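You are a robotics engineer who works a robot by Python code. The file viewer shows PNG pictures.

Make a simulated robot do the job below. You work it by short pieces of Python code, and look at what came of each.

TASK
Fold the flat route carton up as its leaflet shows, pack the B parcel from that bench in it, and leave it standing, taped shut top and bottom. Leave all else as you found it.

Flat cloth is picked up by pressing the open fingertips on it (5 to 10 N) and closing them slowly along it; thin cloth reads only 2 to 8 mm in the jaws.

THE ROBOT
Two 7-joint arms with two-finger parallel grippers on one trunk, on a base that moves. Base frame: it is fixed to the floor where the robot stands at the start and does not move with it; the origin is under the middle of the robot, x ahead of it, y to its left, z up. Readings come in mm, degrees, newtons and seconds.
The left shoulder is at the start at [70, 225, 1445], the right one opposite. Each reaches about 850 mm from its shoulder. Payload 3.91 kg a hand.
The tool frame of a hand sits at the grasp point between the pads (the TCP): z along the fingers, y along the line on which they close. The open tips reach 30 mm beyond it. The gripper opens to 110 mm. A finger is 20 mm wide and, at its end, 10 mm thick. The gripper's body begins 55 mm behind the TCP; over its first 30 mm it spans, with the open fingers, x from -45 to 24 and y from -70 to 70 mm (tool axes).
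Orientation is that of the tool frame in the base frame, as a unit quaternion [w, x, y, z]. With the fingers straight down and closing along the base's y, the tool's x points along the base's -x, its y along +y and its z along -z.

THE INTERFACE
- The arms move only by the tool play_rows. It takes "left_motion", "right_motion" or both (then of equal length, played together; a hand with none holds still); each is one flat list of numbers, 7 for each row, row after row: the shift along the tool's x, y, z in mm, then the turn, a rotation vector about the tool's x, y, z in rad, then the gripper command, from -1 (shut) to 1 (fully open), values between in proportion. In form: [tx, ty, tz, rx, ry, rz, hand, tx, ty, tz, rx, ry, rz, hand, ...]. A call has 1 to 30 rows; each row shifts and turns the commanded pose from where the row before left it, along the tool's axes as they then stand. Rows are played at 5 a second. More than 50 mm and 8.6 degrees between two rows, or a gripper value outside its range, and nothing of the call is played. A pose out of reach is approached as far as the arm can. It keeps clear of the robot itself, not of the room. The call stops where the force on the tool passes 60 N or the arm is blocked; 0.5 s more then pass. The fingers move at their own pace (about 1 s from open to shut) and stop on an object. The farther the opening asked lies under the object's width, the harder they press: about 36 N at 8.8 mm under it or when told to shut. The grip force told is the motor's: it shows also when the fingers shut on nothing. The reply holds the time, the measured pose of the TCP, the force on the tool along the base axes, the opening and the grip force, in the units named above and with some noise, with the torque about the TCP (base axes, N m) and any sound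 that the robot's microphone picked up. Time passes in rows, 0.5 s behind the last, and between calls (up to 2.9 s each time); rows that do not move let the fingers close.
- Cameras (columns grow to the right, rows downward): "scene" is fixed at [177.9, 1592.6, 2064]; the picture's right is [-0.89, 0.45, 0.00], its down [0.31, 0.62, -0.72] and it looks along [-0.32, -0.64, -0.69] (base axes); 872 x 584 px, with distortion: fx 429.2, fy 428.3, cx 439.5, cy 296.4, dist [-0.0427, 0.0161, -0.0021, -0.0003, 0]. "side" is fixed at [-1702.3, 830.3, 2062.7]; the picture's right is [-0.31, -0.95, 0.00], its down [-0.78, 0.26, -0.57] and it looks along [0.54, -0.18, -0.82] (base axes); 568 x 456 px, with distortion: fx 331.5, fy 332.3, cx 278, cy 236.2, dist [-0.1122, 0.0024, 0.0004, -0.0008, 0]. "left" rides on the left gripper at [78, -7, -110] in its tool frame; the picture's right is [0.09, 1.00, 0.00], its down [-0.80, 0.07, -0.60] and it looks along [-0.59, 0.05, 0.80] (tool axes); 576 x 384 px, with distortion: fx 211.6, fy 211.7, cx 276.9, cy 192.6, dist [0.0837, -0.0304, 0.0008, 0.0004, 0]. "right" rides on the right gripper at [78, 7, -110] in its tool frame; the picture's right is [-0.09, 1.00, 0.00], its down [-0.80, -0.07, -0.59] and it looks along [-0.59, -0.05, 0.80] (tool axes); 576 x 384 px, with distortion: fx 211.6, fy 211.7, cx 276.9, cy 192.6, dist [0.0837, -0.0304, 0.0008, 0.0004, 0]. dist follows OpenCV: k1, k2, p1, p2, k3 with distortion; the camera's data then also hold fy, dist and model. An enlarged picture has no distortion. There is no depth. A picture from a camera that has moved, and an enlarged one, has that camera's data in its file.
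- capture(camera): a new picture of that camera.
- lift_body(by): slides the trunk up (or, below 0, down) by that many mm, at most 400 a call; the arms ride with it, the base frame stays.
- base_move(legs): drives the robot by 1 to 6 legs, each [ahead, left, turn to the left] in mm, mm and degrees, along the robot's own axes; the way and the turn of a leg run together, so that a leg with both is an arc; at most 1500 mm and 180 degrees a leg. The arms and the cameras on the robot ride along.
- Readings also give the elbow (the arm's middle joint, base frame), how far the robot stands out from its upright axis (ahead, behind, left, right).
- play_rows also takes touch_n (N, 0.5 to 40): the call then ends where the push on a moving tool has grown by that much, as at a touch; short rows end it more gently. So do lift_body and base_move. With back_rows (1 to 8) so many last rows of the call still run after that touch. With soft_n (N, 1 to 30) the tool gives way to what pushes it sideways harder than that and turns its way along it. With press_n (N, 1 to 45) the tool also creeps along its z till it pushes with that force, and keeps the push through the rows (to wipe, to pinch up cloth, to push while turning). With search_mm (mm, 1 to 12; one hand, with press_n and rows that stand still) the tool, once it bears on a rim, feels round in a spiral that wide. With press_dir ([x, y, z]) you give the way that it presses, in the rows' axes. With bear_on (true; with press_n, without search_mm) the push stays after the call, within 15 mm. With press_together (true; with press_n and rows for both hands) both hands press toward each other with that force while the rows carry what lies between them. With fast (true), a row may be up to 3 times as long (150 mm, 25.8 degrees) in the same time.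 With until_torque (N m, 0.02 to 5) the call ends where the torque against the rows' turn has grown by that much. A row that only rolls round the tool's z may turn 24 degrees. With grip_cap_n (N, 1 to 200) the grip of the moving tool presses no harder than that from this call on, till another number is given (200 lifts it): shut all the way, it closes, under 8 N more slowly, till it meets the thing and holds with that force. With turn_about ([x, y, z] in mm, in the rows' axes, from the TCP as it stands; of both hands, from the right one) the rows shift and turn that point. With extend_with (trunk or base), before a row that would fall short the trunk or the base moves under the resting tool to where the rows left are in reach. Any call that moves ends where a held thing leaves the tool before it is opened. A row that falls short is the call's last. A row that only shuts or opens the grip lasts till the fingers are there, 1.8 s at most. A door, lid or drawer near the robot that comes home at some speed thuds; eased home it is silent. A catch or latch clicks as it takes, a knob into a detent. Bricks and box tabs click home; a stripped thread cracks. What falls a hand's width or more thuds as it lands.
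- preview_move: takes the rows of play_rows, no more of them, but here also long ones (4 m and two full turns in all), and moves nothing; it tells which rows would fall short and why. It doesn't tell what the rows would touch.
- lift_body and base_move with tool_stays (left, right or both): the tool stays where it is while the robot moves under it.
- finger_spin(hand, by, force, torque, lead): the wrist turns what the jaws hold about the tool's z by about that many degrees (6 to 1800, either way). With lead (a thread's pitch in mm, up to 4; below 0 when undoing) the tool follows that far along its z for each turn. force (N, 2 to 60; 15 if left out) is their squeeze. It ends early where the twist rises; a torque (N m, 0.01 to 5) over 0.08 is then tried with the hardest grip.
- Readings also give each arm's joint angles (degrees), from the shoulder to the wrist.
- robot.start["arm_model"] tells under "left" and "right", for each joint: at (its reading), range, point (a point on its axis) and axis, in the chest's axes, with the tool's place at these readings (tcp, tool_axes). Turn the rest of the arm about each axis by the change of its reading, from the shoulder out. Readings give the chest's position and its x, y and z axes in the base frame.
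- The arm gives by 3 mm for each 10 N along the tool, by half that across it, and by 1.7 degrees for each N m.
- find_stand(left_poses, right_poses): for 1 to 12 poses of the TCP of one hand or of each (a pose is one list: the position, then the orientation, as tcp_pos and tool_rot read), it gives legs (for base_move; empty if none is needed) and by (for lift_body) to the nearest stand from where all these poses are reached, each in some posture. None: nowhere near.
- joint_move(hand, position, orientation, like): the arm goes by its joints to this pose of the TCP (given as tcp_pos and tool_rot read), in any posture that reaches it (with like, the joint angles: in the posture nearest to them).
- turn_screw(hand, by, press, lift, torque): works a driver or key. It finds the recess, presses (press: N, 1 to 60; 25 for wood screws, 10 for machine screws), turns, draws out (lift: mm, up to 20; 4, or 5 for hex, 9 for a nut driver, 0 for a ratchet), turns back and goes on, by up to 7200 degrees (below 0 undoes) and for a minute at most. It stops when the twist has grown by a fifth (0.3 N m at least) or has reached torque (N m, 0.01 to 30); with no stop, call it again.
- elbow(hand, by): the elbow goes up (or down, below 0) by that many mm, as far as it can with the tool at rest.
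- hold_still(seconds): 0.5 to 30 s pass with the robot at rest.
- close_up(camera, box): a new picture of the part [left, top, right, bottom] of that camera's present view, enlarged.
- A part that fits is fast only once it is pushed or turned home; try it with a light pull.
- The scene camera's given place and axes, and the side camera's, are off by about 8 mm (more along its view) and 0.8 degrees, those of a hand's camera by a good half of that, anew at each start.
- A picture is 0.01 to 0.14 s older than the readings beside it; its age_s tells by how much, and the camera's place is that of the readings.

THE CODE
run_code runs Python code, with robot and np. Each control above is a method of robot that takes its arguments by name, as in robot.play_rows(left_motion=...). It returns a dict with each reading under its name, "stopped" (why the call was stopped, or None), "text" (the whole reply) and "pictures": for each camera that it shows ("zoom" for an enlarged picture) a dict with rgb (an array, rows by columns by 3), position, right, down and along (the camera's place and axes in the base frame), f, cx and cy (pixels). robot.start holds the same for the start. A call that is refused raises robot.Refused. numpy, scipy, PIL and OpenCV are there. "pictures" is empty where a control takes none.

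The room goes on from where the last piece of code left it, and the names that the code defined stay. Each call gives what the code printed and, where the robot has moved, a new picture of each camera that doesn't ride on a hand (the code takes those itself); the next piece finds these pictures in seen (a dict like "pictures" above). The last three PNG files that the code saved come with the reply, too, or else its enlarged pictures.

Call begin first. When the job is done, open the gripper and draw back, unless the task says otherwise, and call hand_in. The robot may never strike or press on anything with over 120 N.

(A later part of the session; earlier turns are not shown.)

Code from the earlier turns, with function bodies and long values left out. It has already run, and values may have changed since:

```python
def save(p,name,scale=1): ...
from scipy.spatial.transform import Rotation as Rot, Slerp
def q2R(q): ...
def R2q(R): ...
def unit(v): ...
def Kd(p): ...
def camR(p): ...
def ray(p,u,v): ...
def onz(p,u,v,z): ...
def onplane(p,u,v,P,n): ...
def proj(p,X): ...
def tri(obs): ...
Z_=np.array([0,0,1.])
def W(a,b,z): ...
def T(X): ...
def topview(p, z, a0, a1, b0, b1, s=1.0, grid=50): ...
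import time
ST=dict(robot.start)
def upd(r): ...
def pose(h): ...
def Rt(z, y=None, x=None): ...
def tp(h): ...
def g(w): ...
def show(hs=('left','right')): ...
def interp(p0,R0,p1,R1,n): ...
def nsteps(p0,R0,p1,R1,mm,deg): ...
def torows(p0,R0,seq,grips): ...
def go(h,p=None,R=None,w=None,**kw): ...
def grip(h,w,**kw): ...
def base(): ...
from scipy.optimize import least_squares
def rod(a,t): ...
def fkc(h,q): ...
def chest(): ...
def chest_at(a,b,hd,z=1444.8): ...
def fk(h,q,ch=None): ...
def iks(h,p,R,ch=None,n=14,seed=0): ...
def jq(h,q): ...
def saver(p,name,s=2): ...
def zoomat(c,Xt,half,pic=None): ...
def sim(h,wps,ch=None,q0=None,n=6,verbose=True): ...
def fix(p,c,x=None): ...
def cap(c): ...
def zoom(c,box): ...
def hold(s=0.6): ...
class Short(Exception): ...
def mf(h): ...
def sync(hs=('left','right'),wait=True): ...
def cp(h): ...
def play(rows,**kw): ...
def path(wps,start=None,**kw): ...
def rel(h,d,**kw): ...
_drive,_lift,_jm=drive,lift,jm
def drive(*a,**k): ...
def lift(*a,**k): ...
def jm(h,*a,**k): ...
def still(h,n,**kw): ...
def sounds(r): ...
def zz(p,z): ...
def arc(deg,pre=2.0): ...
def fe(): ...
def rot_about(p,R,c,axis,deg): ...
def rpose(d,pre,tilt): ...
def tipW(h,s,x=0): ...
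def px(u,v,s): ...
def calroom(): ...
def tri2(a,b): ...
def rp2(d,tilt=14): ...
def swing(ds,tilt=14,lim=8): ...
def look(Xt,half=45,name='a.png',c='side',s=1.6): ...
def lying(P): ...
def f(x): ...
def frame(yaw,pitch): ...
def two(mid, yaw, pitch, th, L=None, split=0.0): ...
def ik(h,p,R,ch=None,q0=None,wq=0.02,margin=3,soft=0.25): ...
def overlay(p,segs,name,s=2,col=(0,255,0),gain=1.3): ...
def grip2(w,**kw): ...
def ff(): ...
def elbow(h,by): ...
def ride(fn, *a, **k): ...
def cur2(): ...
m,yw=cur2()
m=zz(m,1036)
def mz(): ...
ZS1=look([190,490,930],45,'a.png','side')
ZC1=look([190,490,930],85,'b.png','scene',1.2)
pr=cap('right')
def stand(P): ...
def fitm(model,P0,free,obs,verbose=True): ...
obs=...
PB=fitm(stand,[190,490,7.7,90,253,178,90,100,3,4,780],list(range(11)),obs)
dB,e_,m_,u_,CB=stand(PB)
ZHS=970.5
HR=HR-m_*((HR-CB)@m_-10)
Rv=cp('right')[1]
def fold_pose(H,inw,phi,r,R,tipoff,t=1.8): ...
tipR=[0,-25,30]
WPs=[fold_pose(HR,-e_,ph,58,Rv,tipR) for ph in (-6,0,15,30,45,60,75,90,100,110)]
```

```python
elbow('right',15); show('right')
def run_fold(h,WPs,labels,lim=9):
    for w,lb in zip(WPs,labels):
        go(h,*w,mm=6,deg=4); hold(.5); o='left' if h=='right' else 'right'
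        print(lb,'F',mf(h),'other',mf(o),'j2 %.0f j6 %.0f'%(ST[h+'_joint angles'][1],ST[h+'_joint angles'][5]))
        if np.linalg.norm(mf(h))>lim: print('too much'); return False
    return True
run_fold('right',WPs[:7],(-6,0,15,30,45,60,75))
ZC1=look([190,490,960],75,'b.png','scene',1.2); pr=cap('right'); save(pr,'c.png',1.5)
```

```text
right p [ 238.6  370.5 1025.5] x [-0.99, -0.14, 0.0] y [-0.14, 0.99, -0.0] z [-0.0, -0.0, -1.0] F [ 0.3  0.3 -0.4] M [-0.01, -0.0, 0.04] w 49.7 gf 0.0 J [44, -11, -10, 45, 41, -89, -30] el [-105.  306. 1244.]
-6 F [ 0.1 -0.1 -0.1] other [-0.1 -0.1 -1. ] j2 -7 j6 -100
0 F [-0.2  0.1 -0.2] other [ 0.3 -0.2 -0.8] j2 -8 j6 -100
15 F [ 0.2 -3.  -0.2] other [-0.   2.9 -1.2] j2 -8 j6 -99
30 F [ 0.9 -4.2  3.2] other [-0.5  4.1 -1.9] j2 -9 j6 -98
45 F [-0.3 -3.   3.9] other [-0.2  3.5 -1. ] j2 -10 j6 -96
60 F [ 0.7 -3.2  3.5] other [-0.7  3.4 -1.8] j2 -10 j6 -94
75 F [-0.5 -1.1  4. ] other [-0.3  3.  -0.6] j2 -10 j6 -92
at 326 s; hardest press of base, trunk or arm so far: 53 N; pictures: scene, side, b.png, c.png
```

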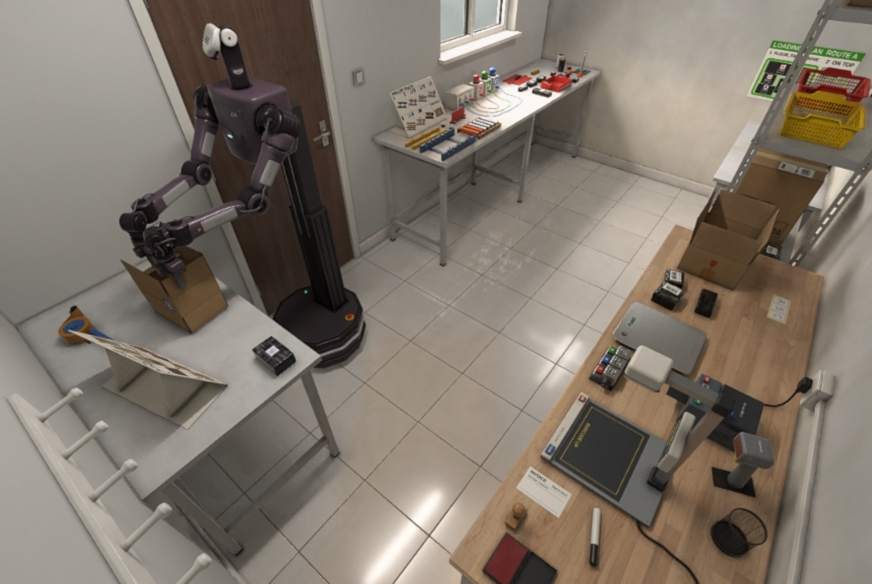

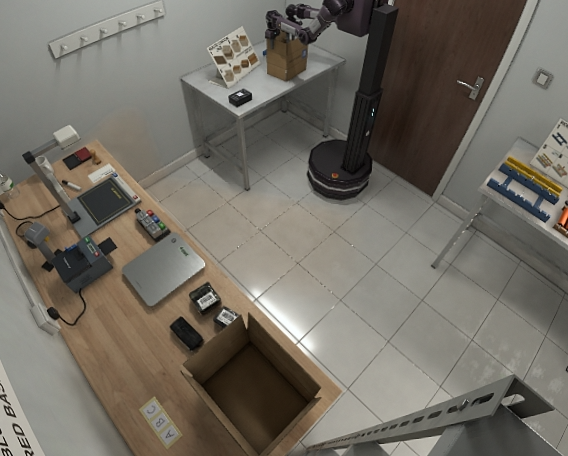

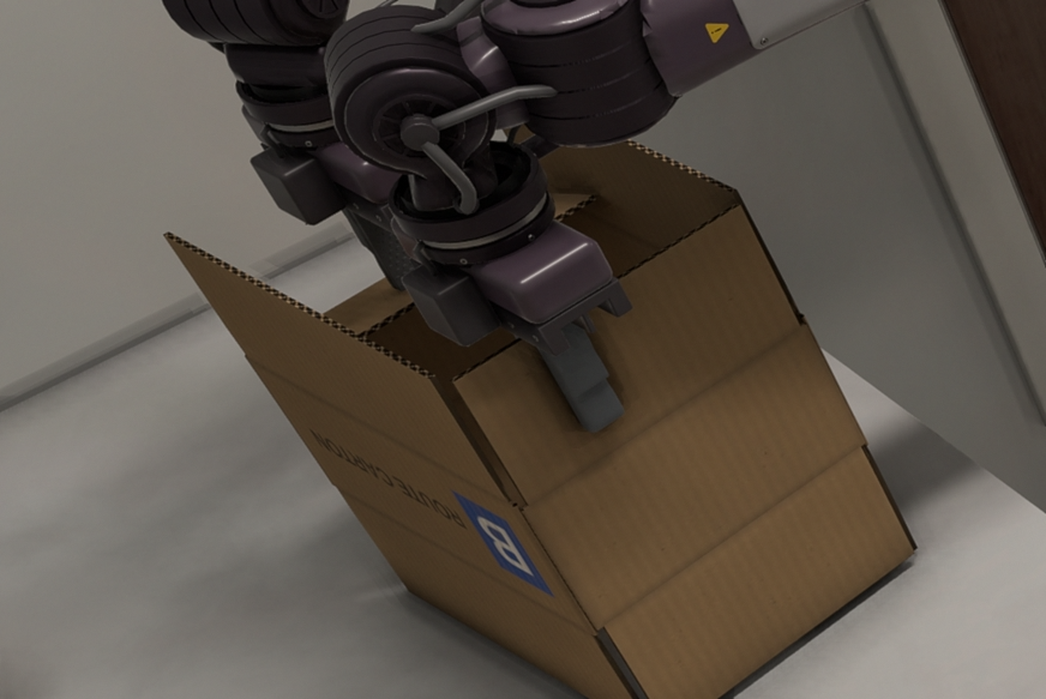

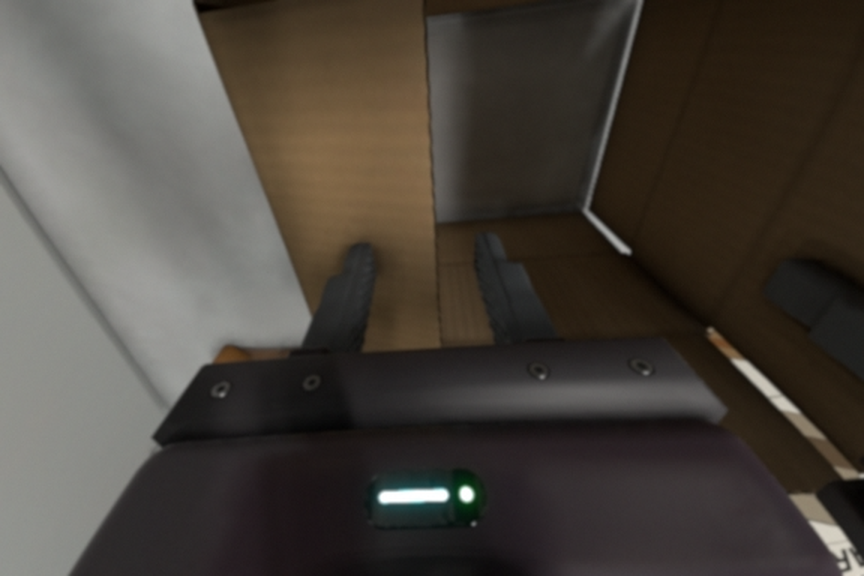

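```python
ok=run_fold('right',WPs[7:],(90,100,110))
ZC1=look([190,490,960],75,'a.png','scene',1.2)
p,R=cp('right')
run_fold('right',[(p+[0,0,k],R) for k in (8,16,24,32,42,55)],(8,16,24,32,42,55))
ZC1=look([190,490,960],75,'b.png','scene',1.2); pr=cap('right'); save(pr,'c.png',1.5)
```

```text
90 F [0.  0.7 3.8] other [ 0.1  0.7 -0.6] j2 -10 j6 -89
100 F [-0.7  1.7  4.3] other [-0.  -0.3 -0.2] j2 -10 j6 -87
110 F [-0.1  2.9  3.6] other [ 0.4 -1.7 -0.4] j2 -10 j6 -85
8 F [-0.2  3.3  2.1] other [ 0.2 -2.6 -1. ] j2 -10 j6 -86
16 F [-0.4  1.1  2.1] other [ 0.7 -1.9 -1.1] j2 -10 j6 -88
24 F [-0.2 -0.5  0.8] other [ 0.1  0.4 -1. ] j2 -10 j6 -90
32 F [ 0.2 -0.3  0.3] other [ 0.   0.1 -0.6] j2 -10 j6 -91
42 F [ 0.2 -0.2  0. ] other [ 0.1 -0.  -0.7] j2 -10 j6 -93
55 F [-0.1 -0.  -0.1] other [ 0.1  0.5 -0.6] j2 -11 j6 -95
at 338 s; hardest press of base, trunk or arm so far: 53 N; pictures: scene, side, a.png, b.png, c.png
```

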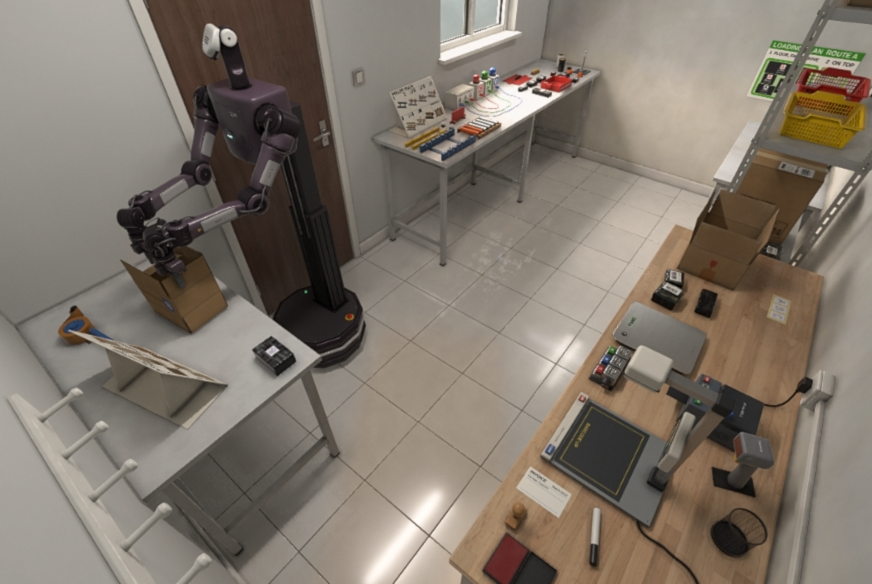

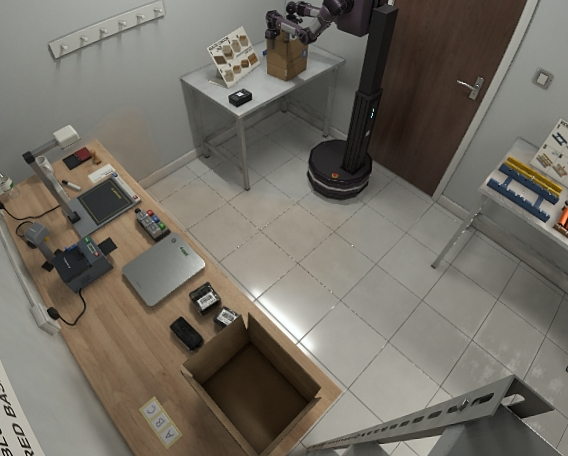

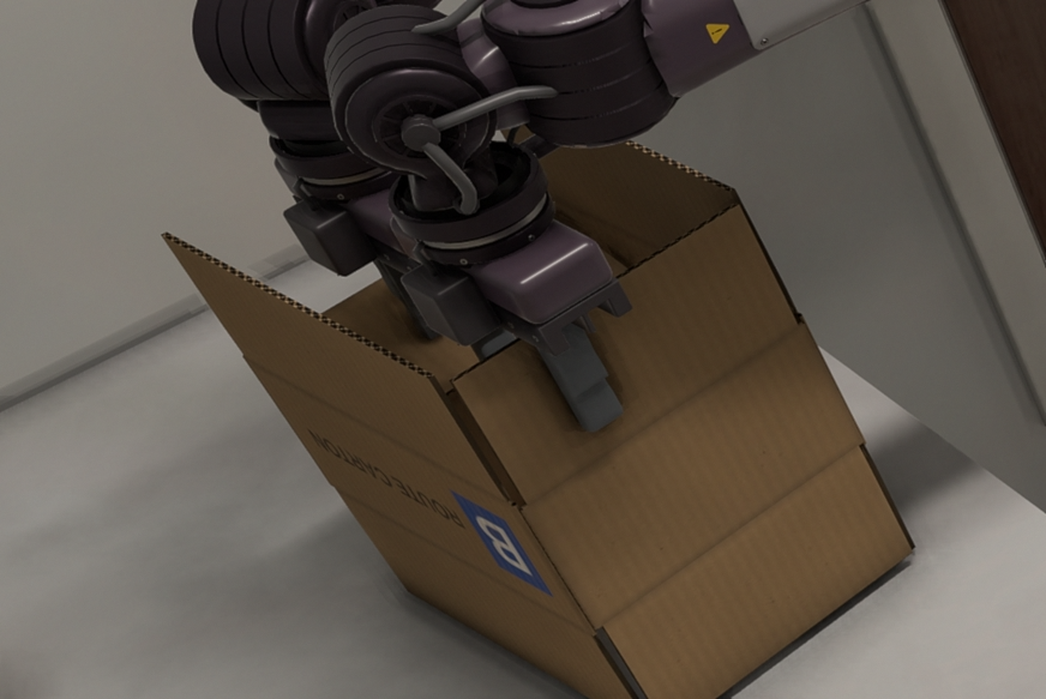

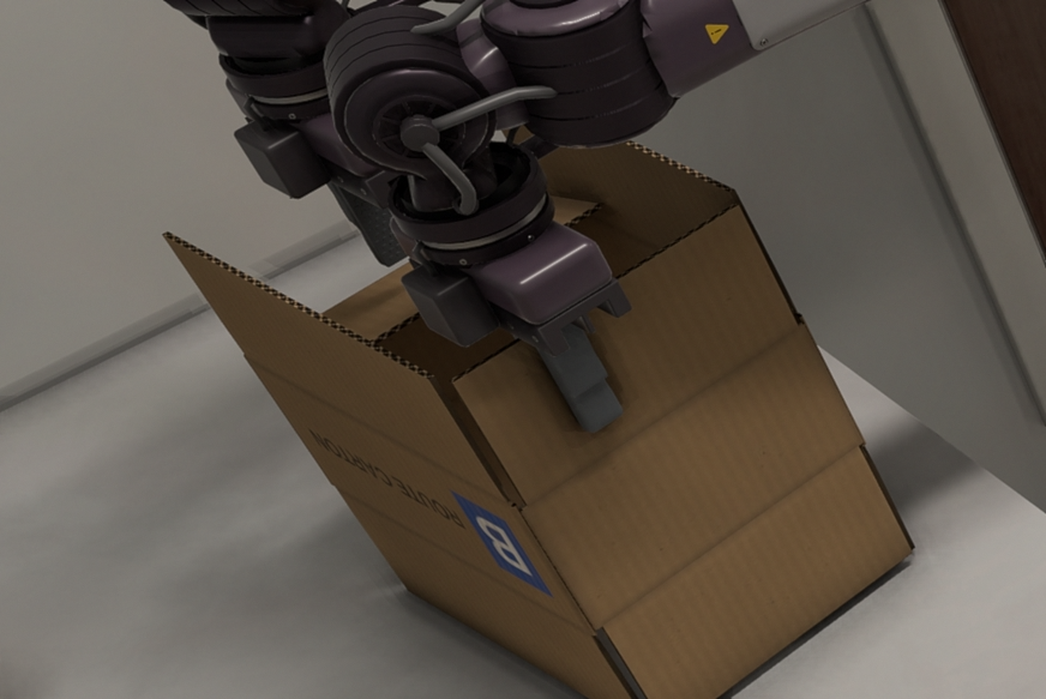

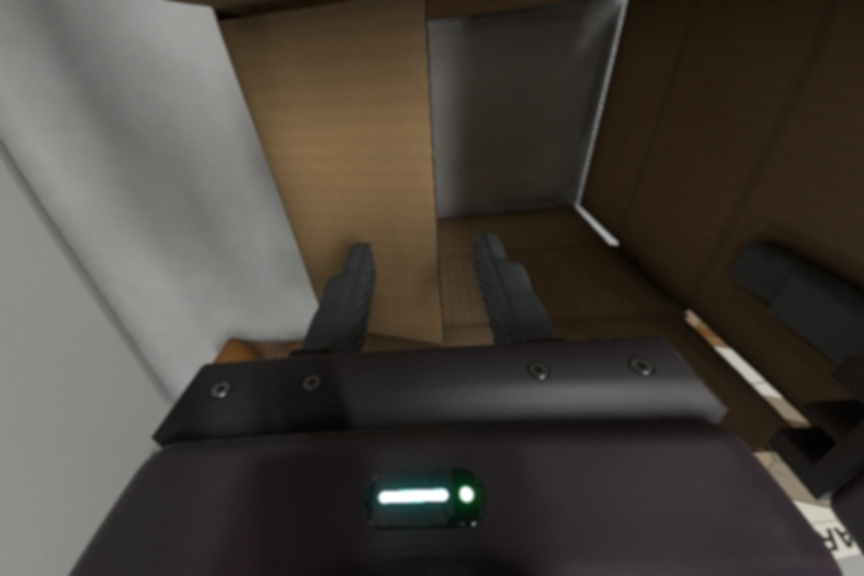

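```python
run_fold('right',[fold_pose(HR,-e_,ph,58,Rv,tipR) for ph in (80,100,112,119,105,90,70)],(80,100,112,119,105,90,70))
RC=np.array([188,23,0.])
def gunR(d,lam):
    l=np.radians(lam); u=-Z_*np.cos(l)-d*np.sin(l); return Rt(np.cross(d,Z_),x=u)
def gunpose(c,d,lam):
    R=gunR(d,lam); return np.array(c,float)-R@RC,R
def study(C,yaw,top,basep,verbose=False):
    e=np.array([np.sin(np.radians(yaw)),-np.cos(np.radians(yaw)),0]); m=np.cross(Z_,e); C=np.array([C[0],C[1],top])
    ch=chest_at(*basep)
    WR=[gunpose(C+e*s+Z_*z,-e,l) for s,z,l in ((160,-50,-25),(139,0,-20),(100,12,0),(-100,12,15),(-139,0,55),(-139,-55,55),(-170,-55,15))]
    R1=Rt(e*0.57-Z_*0.82,x=-e); R2=Rt(e*0.35-m*0.5-Z_*0.8,x=m)
    WL=[(C+e*30-R1[:,2]*30,R1),(C-e*100-R1[:,2]*30,R1),(C-e*40+m*68-R2[:,2]*30,R2)]
    cost=0; out=[]
    for h,WW,q in (('right',WR,[20,15,-10,80,20,-10,0]),('left',WL,[10,10,-20,90,0,-60,0])):
        q=np.array(q,float)
        for p,R in WW:
            q,er=ik(h,p,R,ch,q,wq=0.01)
            pts=fk(h,q,ch)[2]
            cost+=er+max(0,-q[1])+max(0,abs(q[4])-72)+max(0,abs(q[5])-97)+max(0,25-q[3])+max(0,q[3]-130)+max(0,170-pts[3][1])*0.1
            if verbose: print(h,p.round(),q.round().astype(int).tolist(),'%.1f'%er,'el',pts[3].round())
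    return cost
res=[]
t0=time.time()
for yaw in (8,25,40):
  for hd in (-35,-20,-5):
    for dist in (520,600):
      for lat in (60,160):
        h=np.array([np.cos(np.radians(hd)),np.sin(np.radians(hd))]); l=np.array([-h[1],h[0]])
        bp=np.array([190,492])-h*dist+l*lat
        res.append((round(study((190,492),yaw,977,(bp[0],bp[1],hd)),1),yaw,hd,dist,lat,bp.round().tolist()))
res.sort(); print(time.time()-t0)
for r_ in res[:14]: print(r_)
```

```text
80 F [-0.1 -0.1  0.6] other [-0.   0.5 -0.7] j2 -10 j6 -90
100 F [ 0.2 -0.7  2.4] other [-0.   0.4 -1.2] j2 -10 j6 -87
112 F [-0.4  0.6  3.7] other [ 0.8 -0.3 -1.4] j2 -10 j6 -85
119 F [-0.9  0.5  4.6] other [ 0.4 -0.3 -1.3] j2 -10 j6 -84
105 F [0.3 0.1 1.5] other [ 0.1 -0.3 -1.1] j2 -10 j6 -86
90 F [0.2 0.3 0.5] other [ 0.3 -0.3 -0.9] j2 -10 j6 -89
70 F [ 0.4  0.1 -0.2] other [-0.5 -0.  -0.6] j2 -10 j6 -92
14.040080070495605
(0.1, 25, -5, 520, 60, [-323.0, 597.0])
(np.float64(0.2), 8, -35, 520, 60, [-202.0, 839.0])
(np.float64(0.2), 25, -20, 520, 60, [-278.0, 726.0])
(np.float64(0.2), 40, -5, 520, 60, [-323.0, 597.0])
(np.float64(0.4), 8, -20, 520, 60, [-278.0, 726.0])
(np.float64(7.1), 8, -35, 520, 160, [-144.0, 921.0])
(np.float64(9.2), 25, -5, 520, 160, [-314.0, 697.0])
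(np.float64(14.4), 8, -20, 520, 160, [-244.0, 820.0])
(np.float64(20.6), 25, -20, 520, 160, [-244.0, 820.0])
(np.float64(20.6), 40, -5, 520, 160, [-314.0, 697.0])
(np.float64(43.3), 8, -35, 600, 60, [-267.0, 885.0])
(np.float64(45.5), 25, -35, 520, 60, [-202.0, 839.0])
(np.float64(45.5), 40, -20, 520, 60, [-278.0, 726.0])
(np.float64(49.7), 25, -20, 600, 60, [-353.0, 754.0])
at 349 s; hardest press of base, trunk or arm so far: 53 N; pictures: scene, side
```

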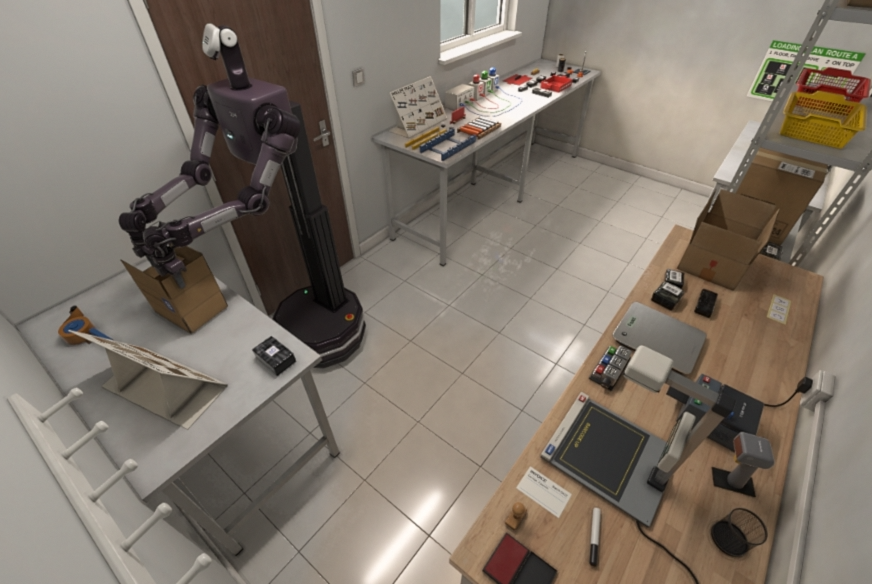

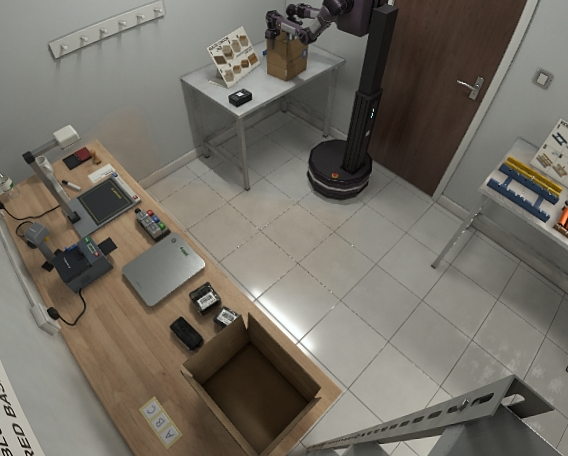

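```python
rel('right',e_*150+Z_*10,mm=20)
RN=Rt(-e_*0.707-Z_*0.707,x=e_)
PN=zz(CB+e_*92-m_*91,1030)
sim('right',[(PN-RN[:,2]*85,RN),(PN,RN)])
go('right',PN-RN[:,2]*85,RN,mm=20,deg=6); sync('right'); show()
pr=cap('right')
dB,e_,m_,u_,CB=stand(PB)
overlay(pr,[(dB['Nl3'],dB['Nr3']),(dB['Nr3'],dB['Nr2']),(dB['Fr3'],dB['Fr2']),(dB['Rn2'],dB['Rf2'])],'a.png',1.5)
```

```text
right [ 120.1  330.9 1090.1] q [27, -20, 25, 80, 35, -112, -140] err 50.4 el [-177.  335. 1196.] wr [ 151.  213. 1204.]
right [ 111.9  390.4 1030. ] q [25, -20, 16, 73, 61, -112, -160] err 39.8 el [-185.  337. 1192.] wr [ 133.  259. 1162.]
  >> the right forearm leant on something, up to 60 N
STOPPED stopped in row 12 (right hand): the arm was blocked (forearm on something outside); the commanded pose is now 
left p [ 202.9  626.1 1027.5] x [-0.99, -0.14, -0.0] y [-0.14, 0.99, 0.0] z [0.0, 0.0, -1.0] F [ 0.8  0.6 -0.4] M [0.03, -0.01, 0.01] w 3.0 gf 21.7 J [35, -5, -6, 59, -16, -94, 28] el [-159.  664. 1211.]
right p [ 155.8  342.6 1070.3] x [-0.43, -0.77, -0.47] y [-0.9, 0.41, 0.15] z [0.08, 0.49, -0.87] F [0.5 0.5 0.5] M [-0.02, 0.09, 0.02] w 49.9 gf 0.2 J [55, 43, -62, 81, -67, -2, 57] el [-110.   51. 1319.]
Traceback (most recent call last):
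  File "code5", line 72, in go
    def go(h,p=None,R=None,w=None,**kw): return path([{h:(p,R,w)}],**kw)
                                                ~~~~^^^^^^^^^^^^^^^^^^^^
  File "code22", line 32, in path
    return _path(wps,start=s,**kw)
  File "code5", line 71, in path
    return play(rows,**kw)
  File "code22", line 26, in play
    if 'touch_n' not in kw and 'until_torque' not in kw: show(); raise Short('stopped')
                                                                 ^^^^^^^^^^^^^^^^^^^^^^
Short: stopped
at 358 s; hardest press of base, trunk or arm so far: 53 N; pictures: scene, side
```

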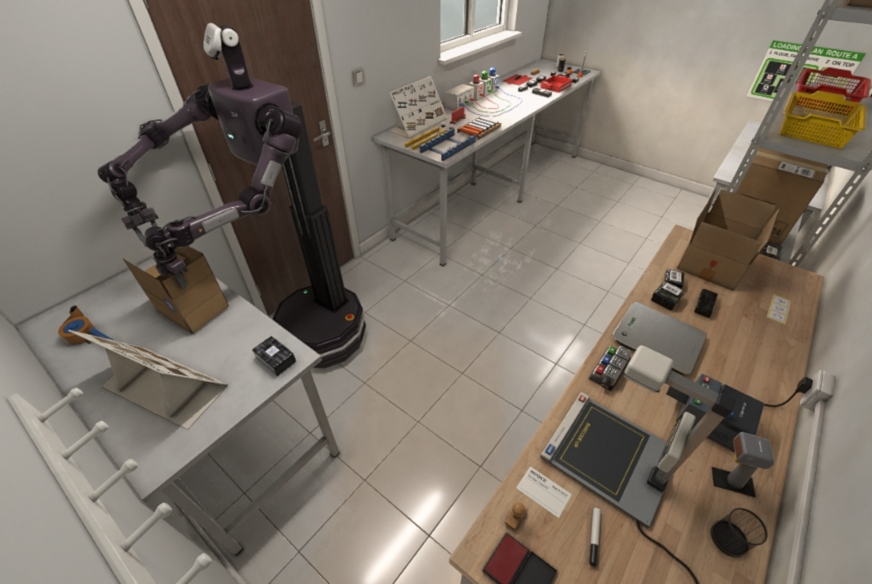

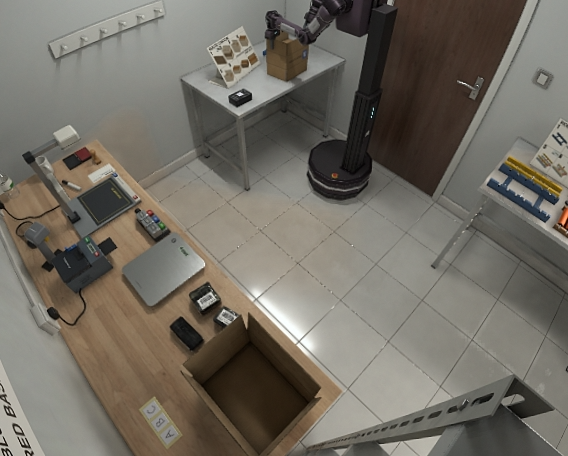

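```python
rel('left',[0,0,2])
ride(_drive,-410,610,4); hold(.6); show()
ZS1=look([190,650,930],45,'a.png','side'); ZC1=look([190,650,930],85,'b.png','scene',1.2)
```

```text
>> the right forearm leant on something, up to 26 N
  >> the right forearm leant on something, up to 13 N
base [-416.1  612.6    4. ]
left p [ 197.6  778.3 1029. ] x [-0.99, -0.14, -0.0] y [-0.14, 0.99, 0.0] z [0.0, 0.0, -1.0] F [ 0.6  0.3 -1.4] M [0.08, -0.03, 0.03] w 3.0 gf 22.2 J [36, -5, -6, 58, -16, -94, 28] el [-165.  822. 1213.]
right p [ 148.5  497.9 1069.5] x [-0.44, -0.77, -0.47] y [-0.9, 0.42, 0.15] z [0.08, 0.49, -0.87] F [-0.3 -0.8  0.4] M [0.0, 0.01, -0.01] w 49.9 gf 0.1 J [55, 42, -62, 80, -68, -2, 57] el [-116.  215. 1317.]
at 362 s; hardest press of base, trunk or arm so far: 53 N; pictures: scene, side, a.png, b.png
```

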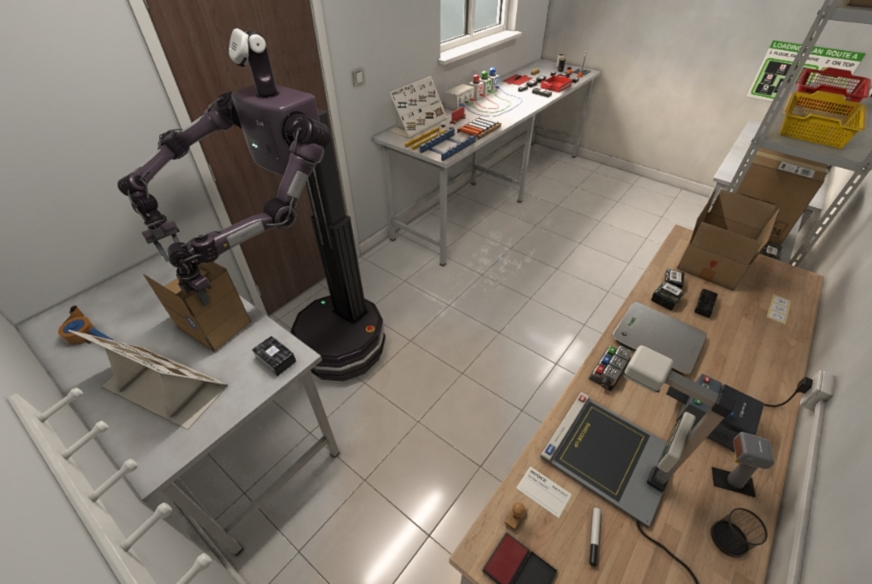

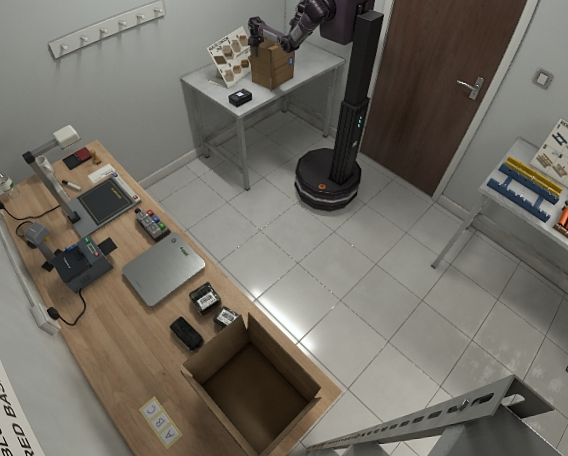

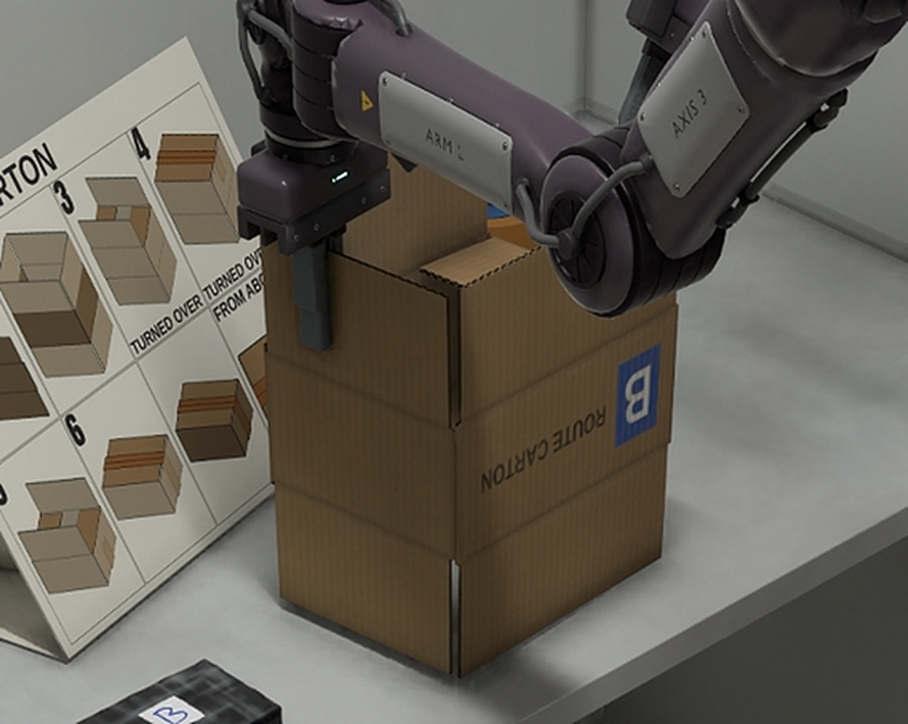

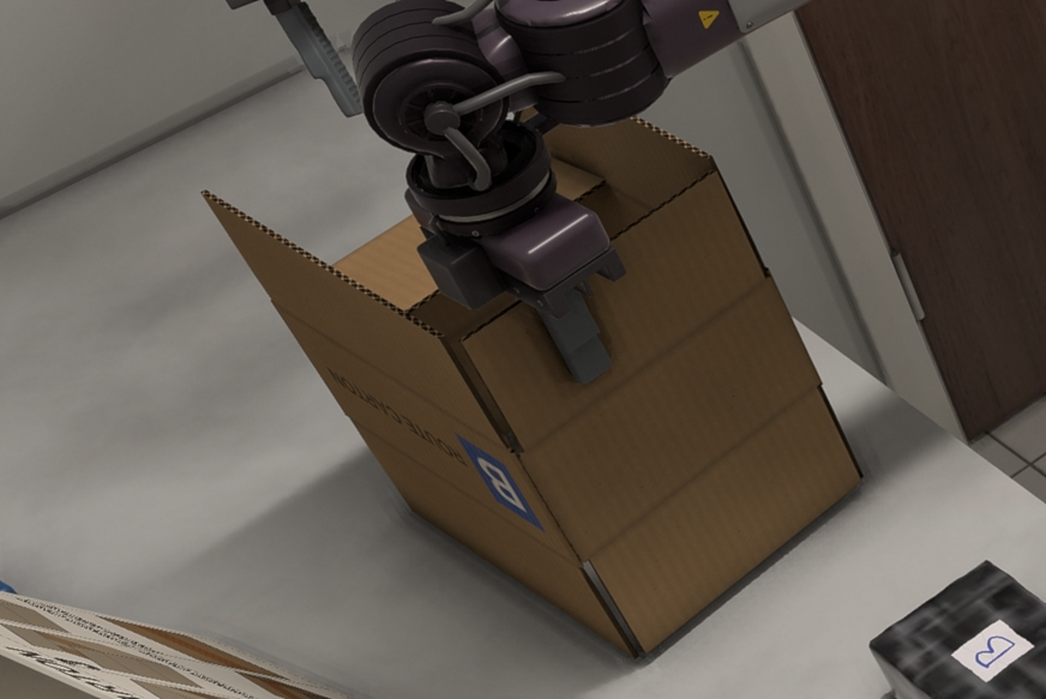

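```python
def gate(rows):
    for h in rows:
        q=np.array(ST[h+'_joint angles'],float); p,R=cp(h); n=len(rows[h]); acc=0
        for i,row in enumerate(rows[h]):
            p=p+R@np.array(row[:3]); R=R@Rot.from_rotvec(row[3:6]).as_matrix(); acc+=np.linalg.norm(row[:3])+200*np.linalg.norm(row[3:6])
            if acc>35 or (i==n-1 and acc>3):
                acc=0; q,e=ik(h,p,R,None,q,wq=0.05,soft=0.03); pts=fk(h,q)[2]
                if e>4 or q[1]<-12.5 or pts[:,1].min()<110: raise Short('gate %s row %d err %.1f q %s minb %.0f'%(h,i,e,q.round(),pts[:,1].min()))
    if 'right' in rows and fk('right',ST['right_joint angles'])[2][1][1]<350: print('WARNING shoulder near wall')
_play=play
def play(rows,nogate=False,**kw):
    if not nogate: gate(rows)
    r=_play(rows,**kw)
    if 'leant' in r['text']: show(); raise Short('leant')
    return r
sync('right'); rel('left',[0,0,-3.5],mm=1)
pL,RL=tp('left'); m_=unit(zz(-RL[:,0],0)); e_=np.cross(m_,Z_); CB=zz(pL+e_*126-m_*33,780); print(CB,e_)
PB[0],PB[1],PB[2]=CB[0],CB[1],np.degrees(np.arctan2(e_[0],-e_[1]))
RN=Rt(-e_*0.707-Z_*0.707,x=e_); PN=zz(CB+e_*92-m_*91,1030)
sim('right',[(PN-RN[:,2]*85,RN),(PN,RN)])
go('right',PN-RN[:,2]*85,RN,mm=20,deg=6,preview=True);
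```

```text
[180.9 651.6 780. ] [ 0.1 -1.   0. ]
right [ 111.4  488.6 1090.1] q [55, 47, -64, 78, -68, 20, 20] err 0.0 el [-128.  194. 1328.] wr [ 130.  355. 1224.]
right [ 103.2  548.2 1030. ] q [51, 38, -67, 73, -61, 15, 20] err 0.0 el [-117.  231. 1296.] wr [ 121.  415. 1164.]
every row is in reach
at 364 s; hardest press of base, trunk or arm so far: 53 N; pictures: scene, side
```

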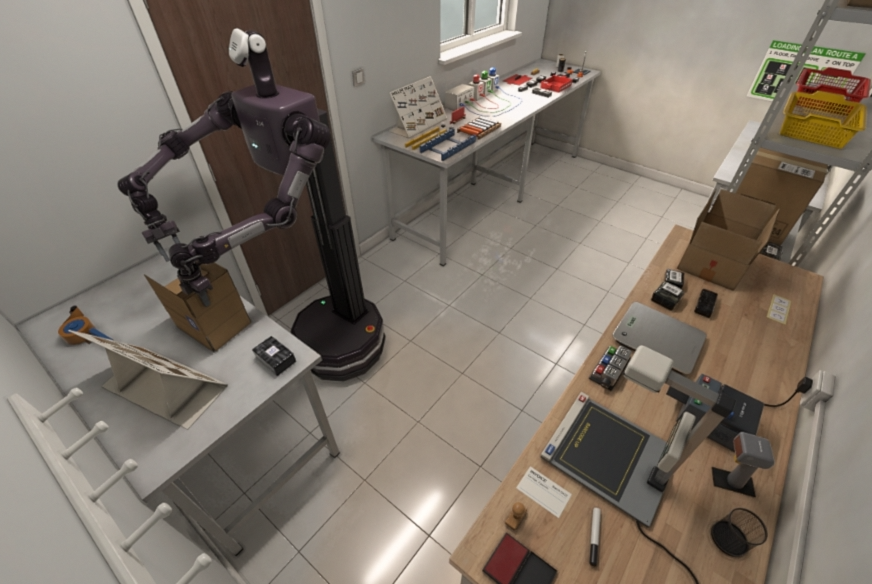

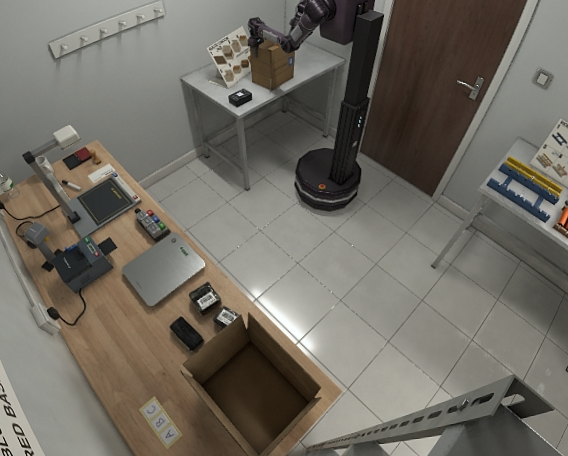

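```python
p,R=cp('right'); path([{'right':(p-R[:,2]*35,R)},{'right':(PN-RN[:,2]*95,RN)},{'right':(PN-RN[:,2]*80,RN)}],mm=15,deg=5); sync('right'); show('right')
pr=cap('right'); dB,e_,m_,u_,CB=stand(PB)
overlay(pr,[(dB['Nl3'],dB['Nr3']),(dB['Nr3'],dB['Nr2']),(dB['Fr3'],dB['Fr2']),(dB['Fr3'],dB['Fl3']),(dB['Rn2'],dB['Rf2'])],'a.png',1.5)
```

```text
right p [ 110.5  489.9 1088. ] x [0.09, -0.7, -0.7] y [-0.99, -0.13, 0.0] z [-0.09, 0.7, -0.71] F [-0.2  0.3  0.6] M [0.01, -0.03, -0.02] w 49.9 gf 0.0 J [54, 47, -62, 79, -69, 19, 21] el [-132.  193. 1322.]
at 367 s; hardest press of base, trunk or arm so far: 53 N; pictures: scene, side, a.png
```

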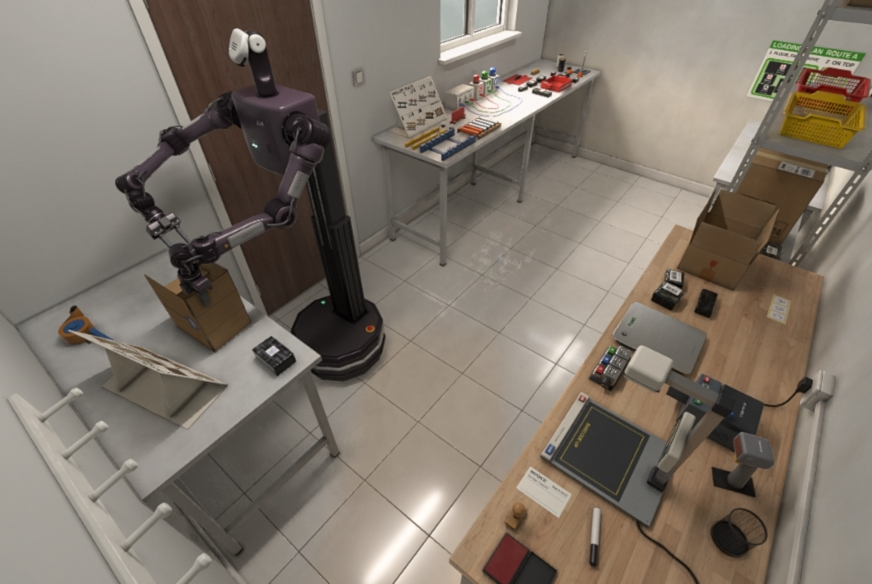

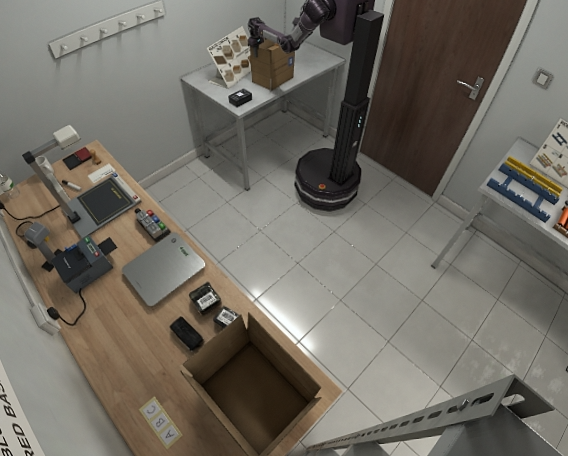

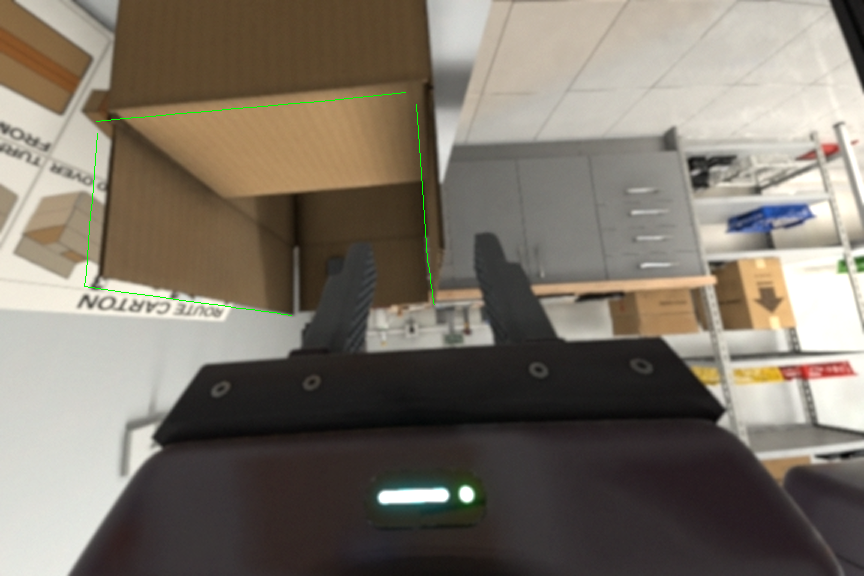

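```python
r=go('right',PN-m_*2,RN,mm=8,touch_n=4)
if not r['stopped']:
    grip('right',0,grip_cap_n=25); hold(.5); print(ff()); show('right')
    pL,RL=cp('left'); HL=zz(pL,ZHS); HL=HL-m_*((HL-CB)@m_-12)
    grip('left',50,grip_cap_n=200)
    tipL=[0,25,30]
    WL=[fold_pose(HL,e_,ph,58,RL,tipL) for ph in (-6,0,15,30,45,60,75,90,100,110,119)]
    sim('left',WL); path([{'left':w} for w in WL],mm=15,preview=True)
```

```text
L [-0.4  0.5 -0.6] R [ 0.4 -0.3  0.1] sum [ 0.   0.2 -0.6]
right p [ 100.2  550.3 1029.2] x [0.1, -0.7, -0.71] y [-0.99, -0.14, 0.0] z [-0.1, 0.7, -0.71] F [ 0.4 -0.2  0.9] M [-0.02, -0.02, -0.07] w 3.1 gf 21.8 J [50, 38, -66, 74, -62, 14, 20] el [-123.  229. 1290.]
left [ 177.8  761.9 1057.9] q [33, -7, -7, 66, -12, -100, 25] err 0.1 el [-176.  812. 1205.] wr [ 177.  761. 1248.]
left [ 178.7  755.9 1058.4] q [34, -7, -14, 66, 13, -100, 7] err 0.1 el [-174.  811. 1206.] wr [ 178.  755. 1248.]
left [ 180.7  741.  1056.9] q [35, -8, -16, 64, 17, -99, 5] err 0.1 el [-170.  805. 1210.] wr [ 180.  740. 1247.]
left [ 182.6  726.9 1051.5] q [35, -9, -15, 62, 10, -98, 12] err 0.1 el [-169.  799. 1212.] wr [ 182.  726. 1242.]
left [ 184.3  714.7 1042.7] q [35, -10, -13, 60, -4, -96, 24] err 0.1 el [-167.  796. 1214.] wr [ 184.  714. 1233.]
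left [ 185.6  705.2 1031. ] q [39, -9, -9, 53, -32, -93, 49] err 0.1 el [-153.  800. 1226.] wr [ 185.  705. 1221.]
left [ 186.4  699.1 1017.2] q [57, -4, -30, 27, -69, -66, 92] err 0.1 el [ -95.  823. 1296.] wr [ 186.  698. 1207.]
left [ 186.8  696.6 1002.2] q [57, -5, -32, 24, -65, -63, 89] err 0.1 el [ -95.  820. 1297.] wr [ 186.  696. 1192.]
left [186.7 697.2 992.1] q [56, -5, -30, 25, -61, -65, 85] err 0.1 el [ -99.  819. 1290.] wr [ 186.  697. 1182.]
left [186.4 699.5 982.3] q [54, -5, -29, 25, -58, -66, 81] err 0.1 el [-103.  819. 1284.] wr [ 186.  699. 1172.]
left [185.9 703.  973.9] q [53, -5, -29, 25, -55, -66, 78] err 0.1 el [-105.  820. 1279.] wr [ 185.  702. 1164.]
every row is in reach
at 375 s; hardest press of base, trunk or arm so far: 53 N; pictures: scene, side
```

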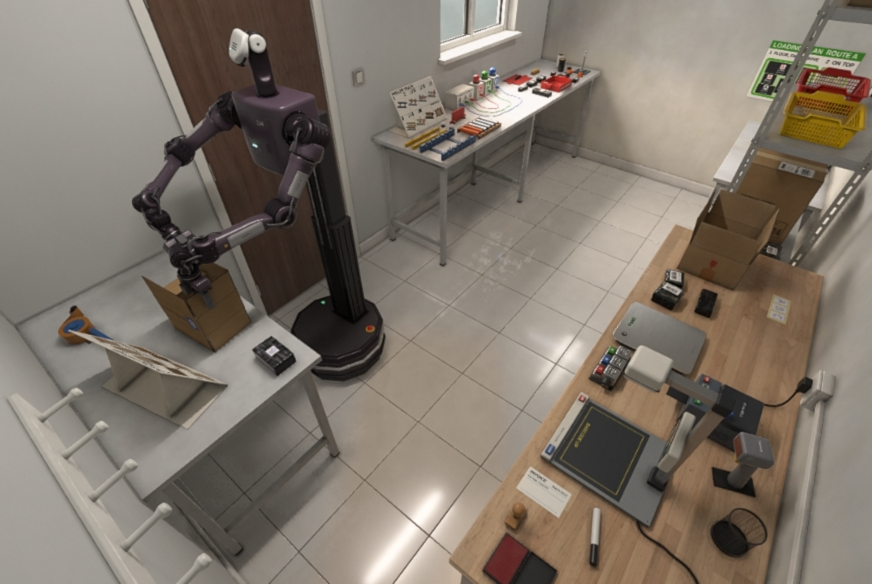

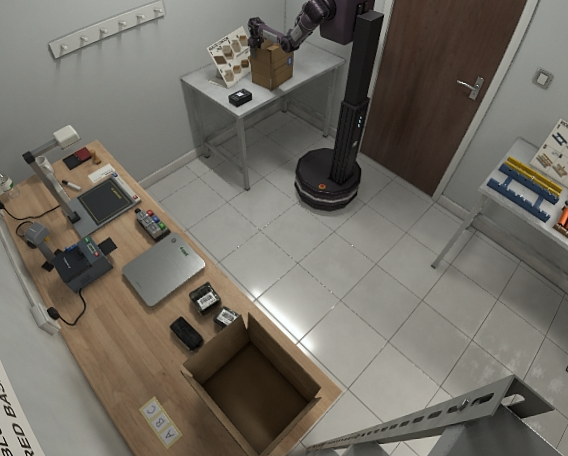

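```python
HL=HL-m_*10
WL=[fold_pose(HL,e_,ph,60,RL,tipL) for ph in (-6,0,15,30,45,60,75)]
ok=run_fold('left',WL,(-6,0,15,30,45,60,75))
ZS1=look([190,650,960],40,'a.png','side'); pl=cap('left'); save(pl,'c.png',1.5); show()
```

```text
-6 F [-0.1  0.1  0.3] other [0.8 0.1 0. ] j2 -7 j6 -102
0 F [-0.   0.2 -0. ] other [ 0.  -0.6  0.2] j2 -8 j6 -102
15 F [0.1 2.7 0.7] other [-0.3 -2.  -0. ] j2 -8 j6 -101
30 F [0.1 4.5 2.5] other [ 0.2 -3.9  0. ] j2 -9 j6 -100
45 F [-0.8  2.9  3.9] other [ 0.5 -2.5  0.6] j2 -10 j6 -98
60 F [0.9 2.4 3.5] other [ 0.1 -2.6  0.1] j2 -10 j6 -95
75 F [-0.7  0.5  4.2] other [-0.1 -1.8  0.1] j2 -10 j6 -93
left p [ 182.9  695.  1021.1] x [-0.99, -0.13, -0.0] y [-0.13, 0.99, 0.01] z [-0.0, 0.01, -1.0] F [-0.1  0.9  3.7] M [0.12, 0.07, 0.02] w 50.3 gf 0.3 J [36, -10, -14, 56, -12, -93, 33] el [-167.  793. 1216.]
right p [ 102.3  549.4 1028.2] x [0.1, -0.71, -0.7] y [-0.99, -0.13, -0.0] z [-0.09, 0.7, -0.71] F [-0.1 -1.3  0.9] M [-0.44, -0.04, -0.17] w 3.1 gf 22.2 J [50, 39, -66, 75, -62, 13, 20] el [-125.  230. 1290.]
at 386 s; hardest press of base, trunk or arm so far: 53 N; pictures: scene, side, a.png, c.png
```

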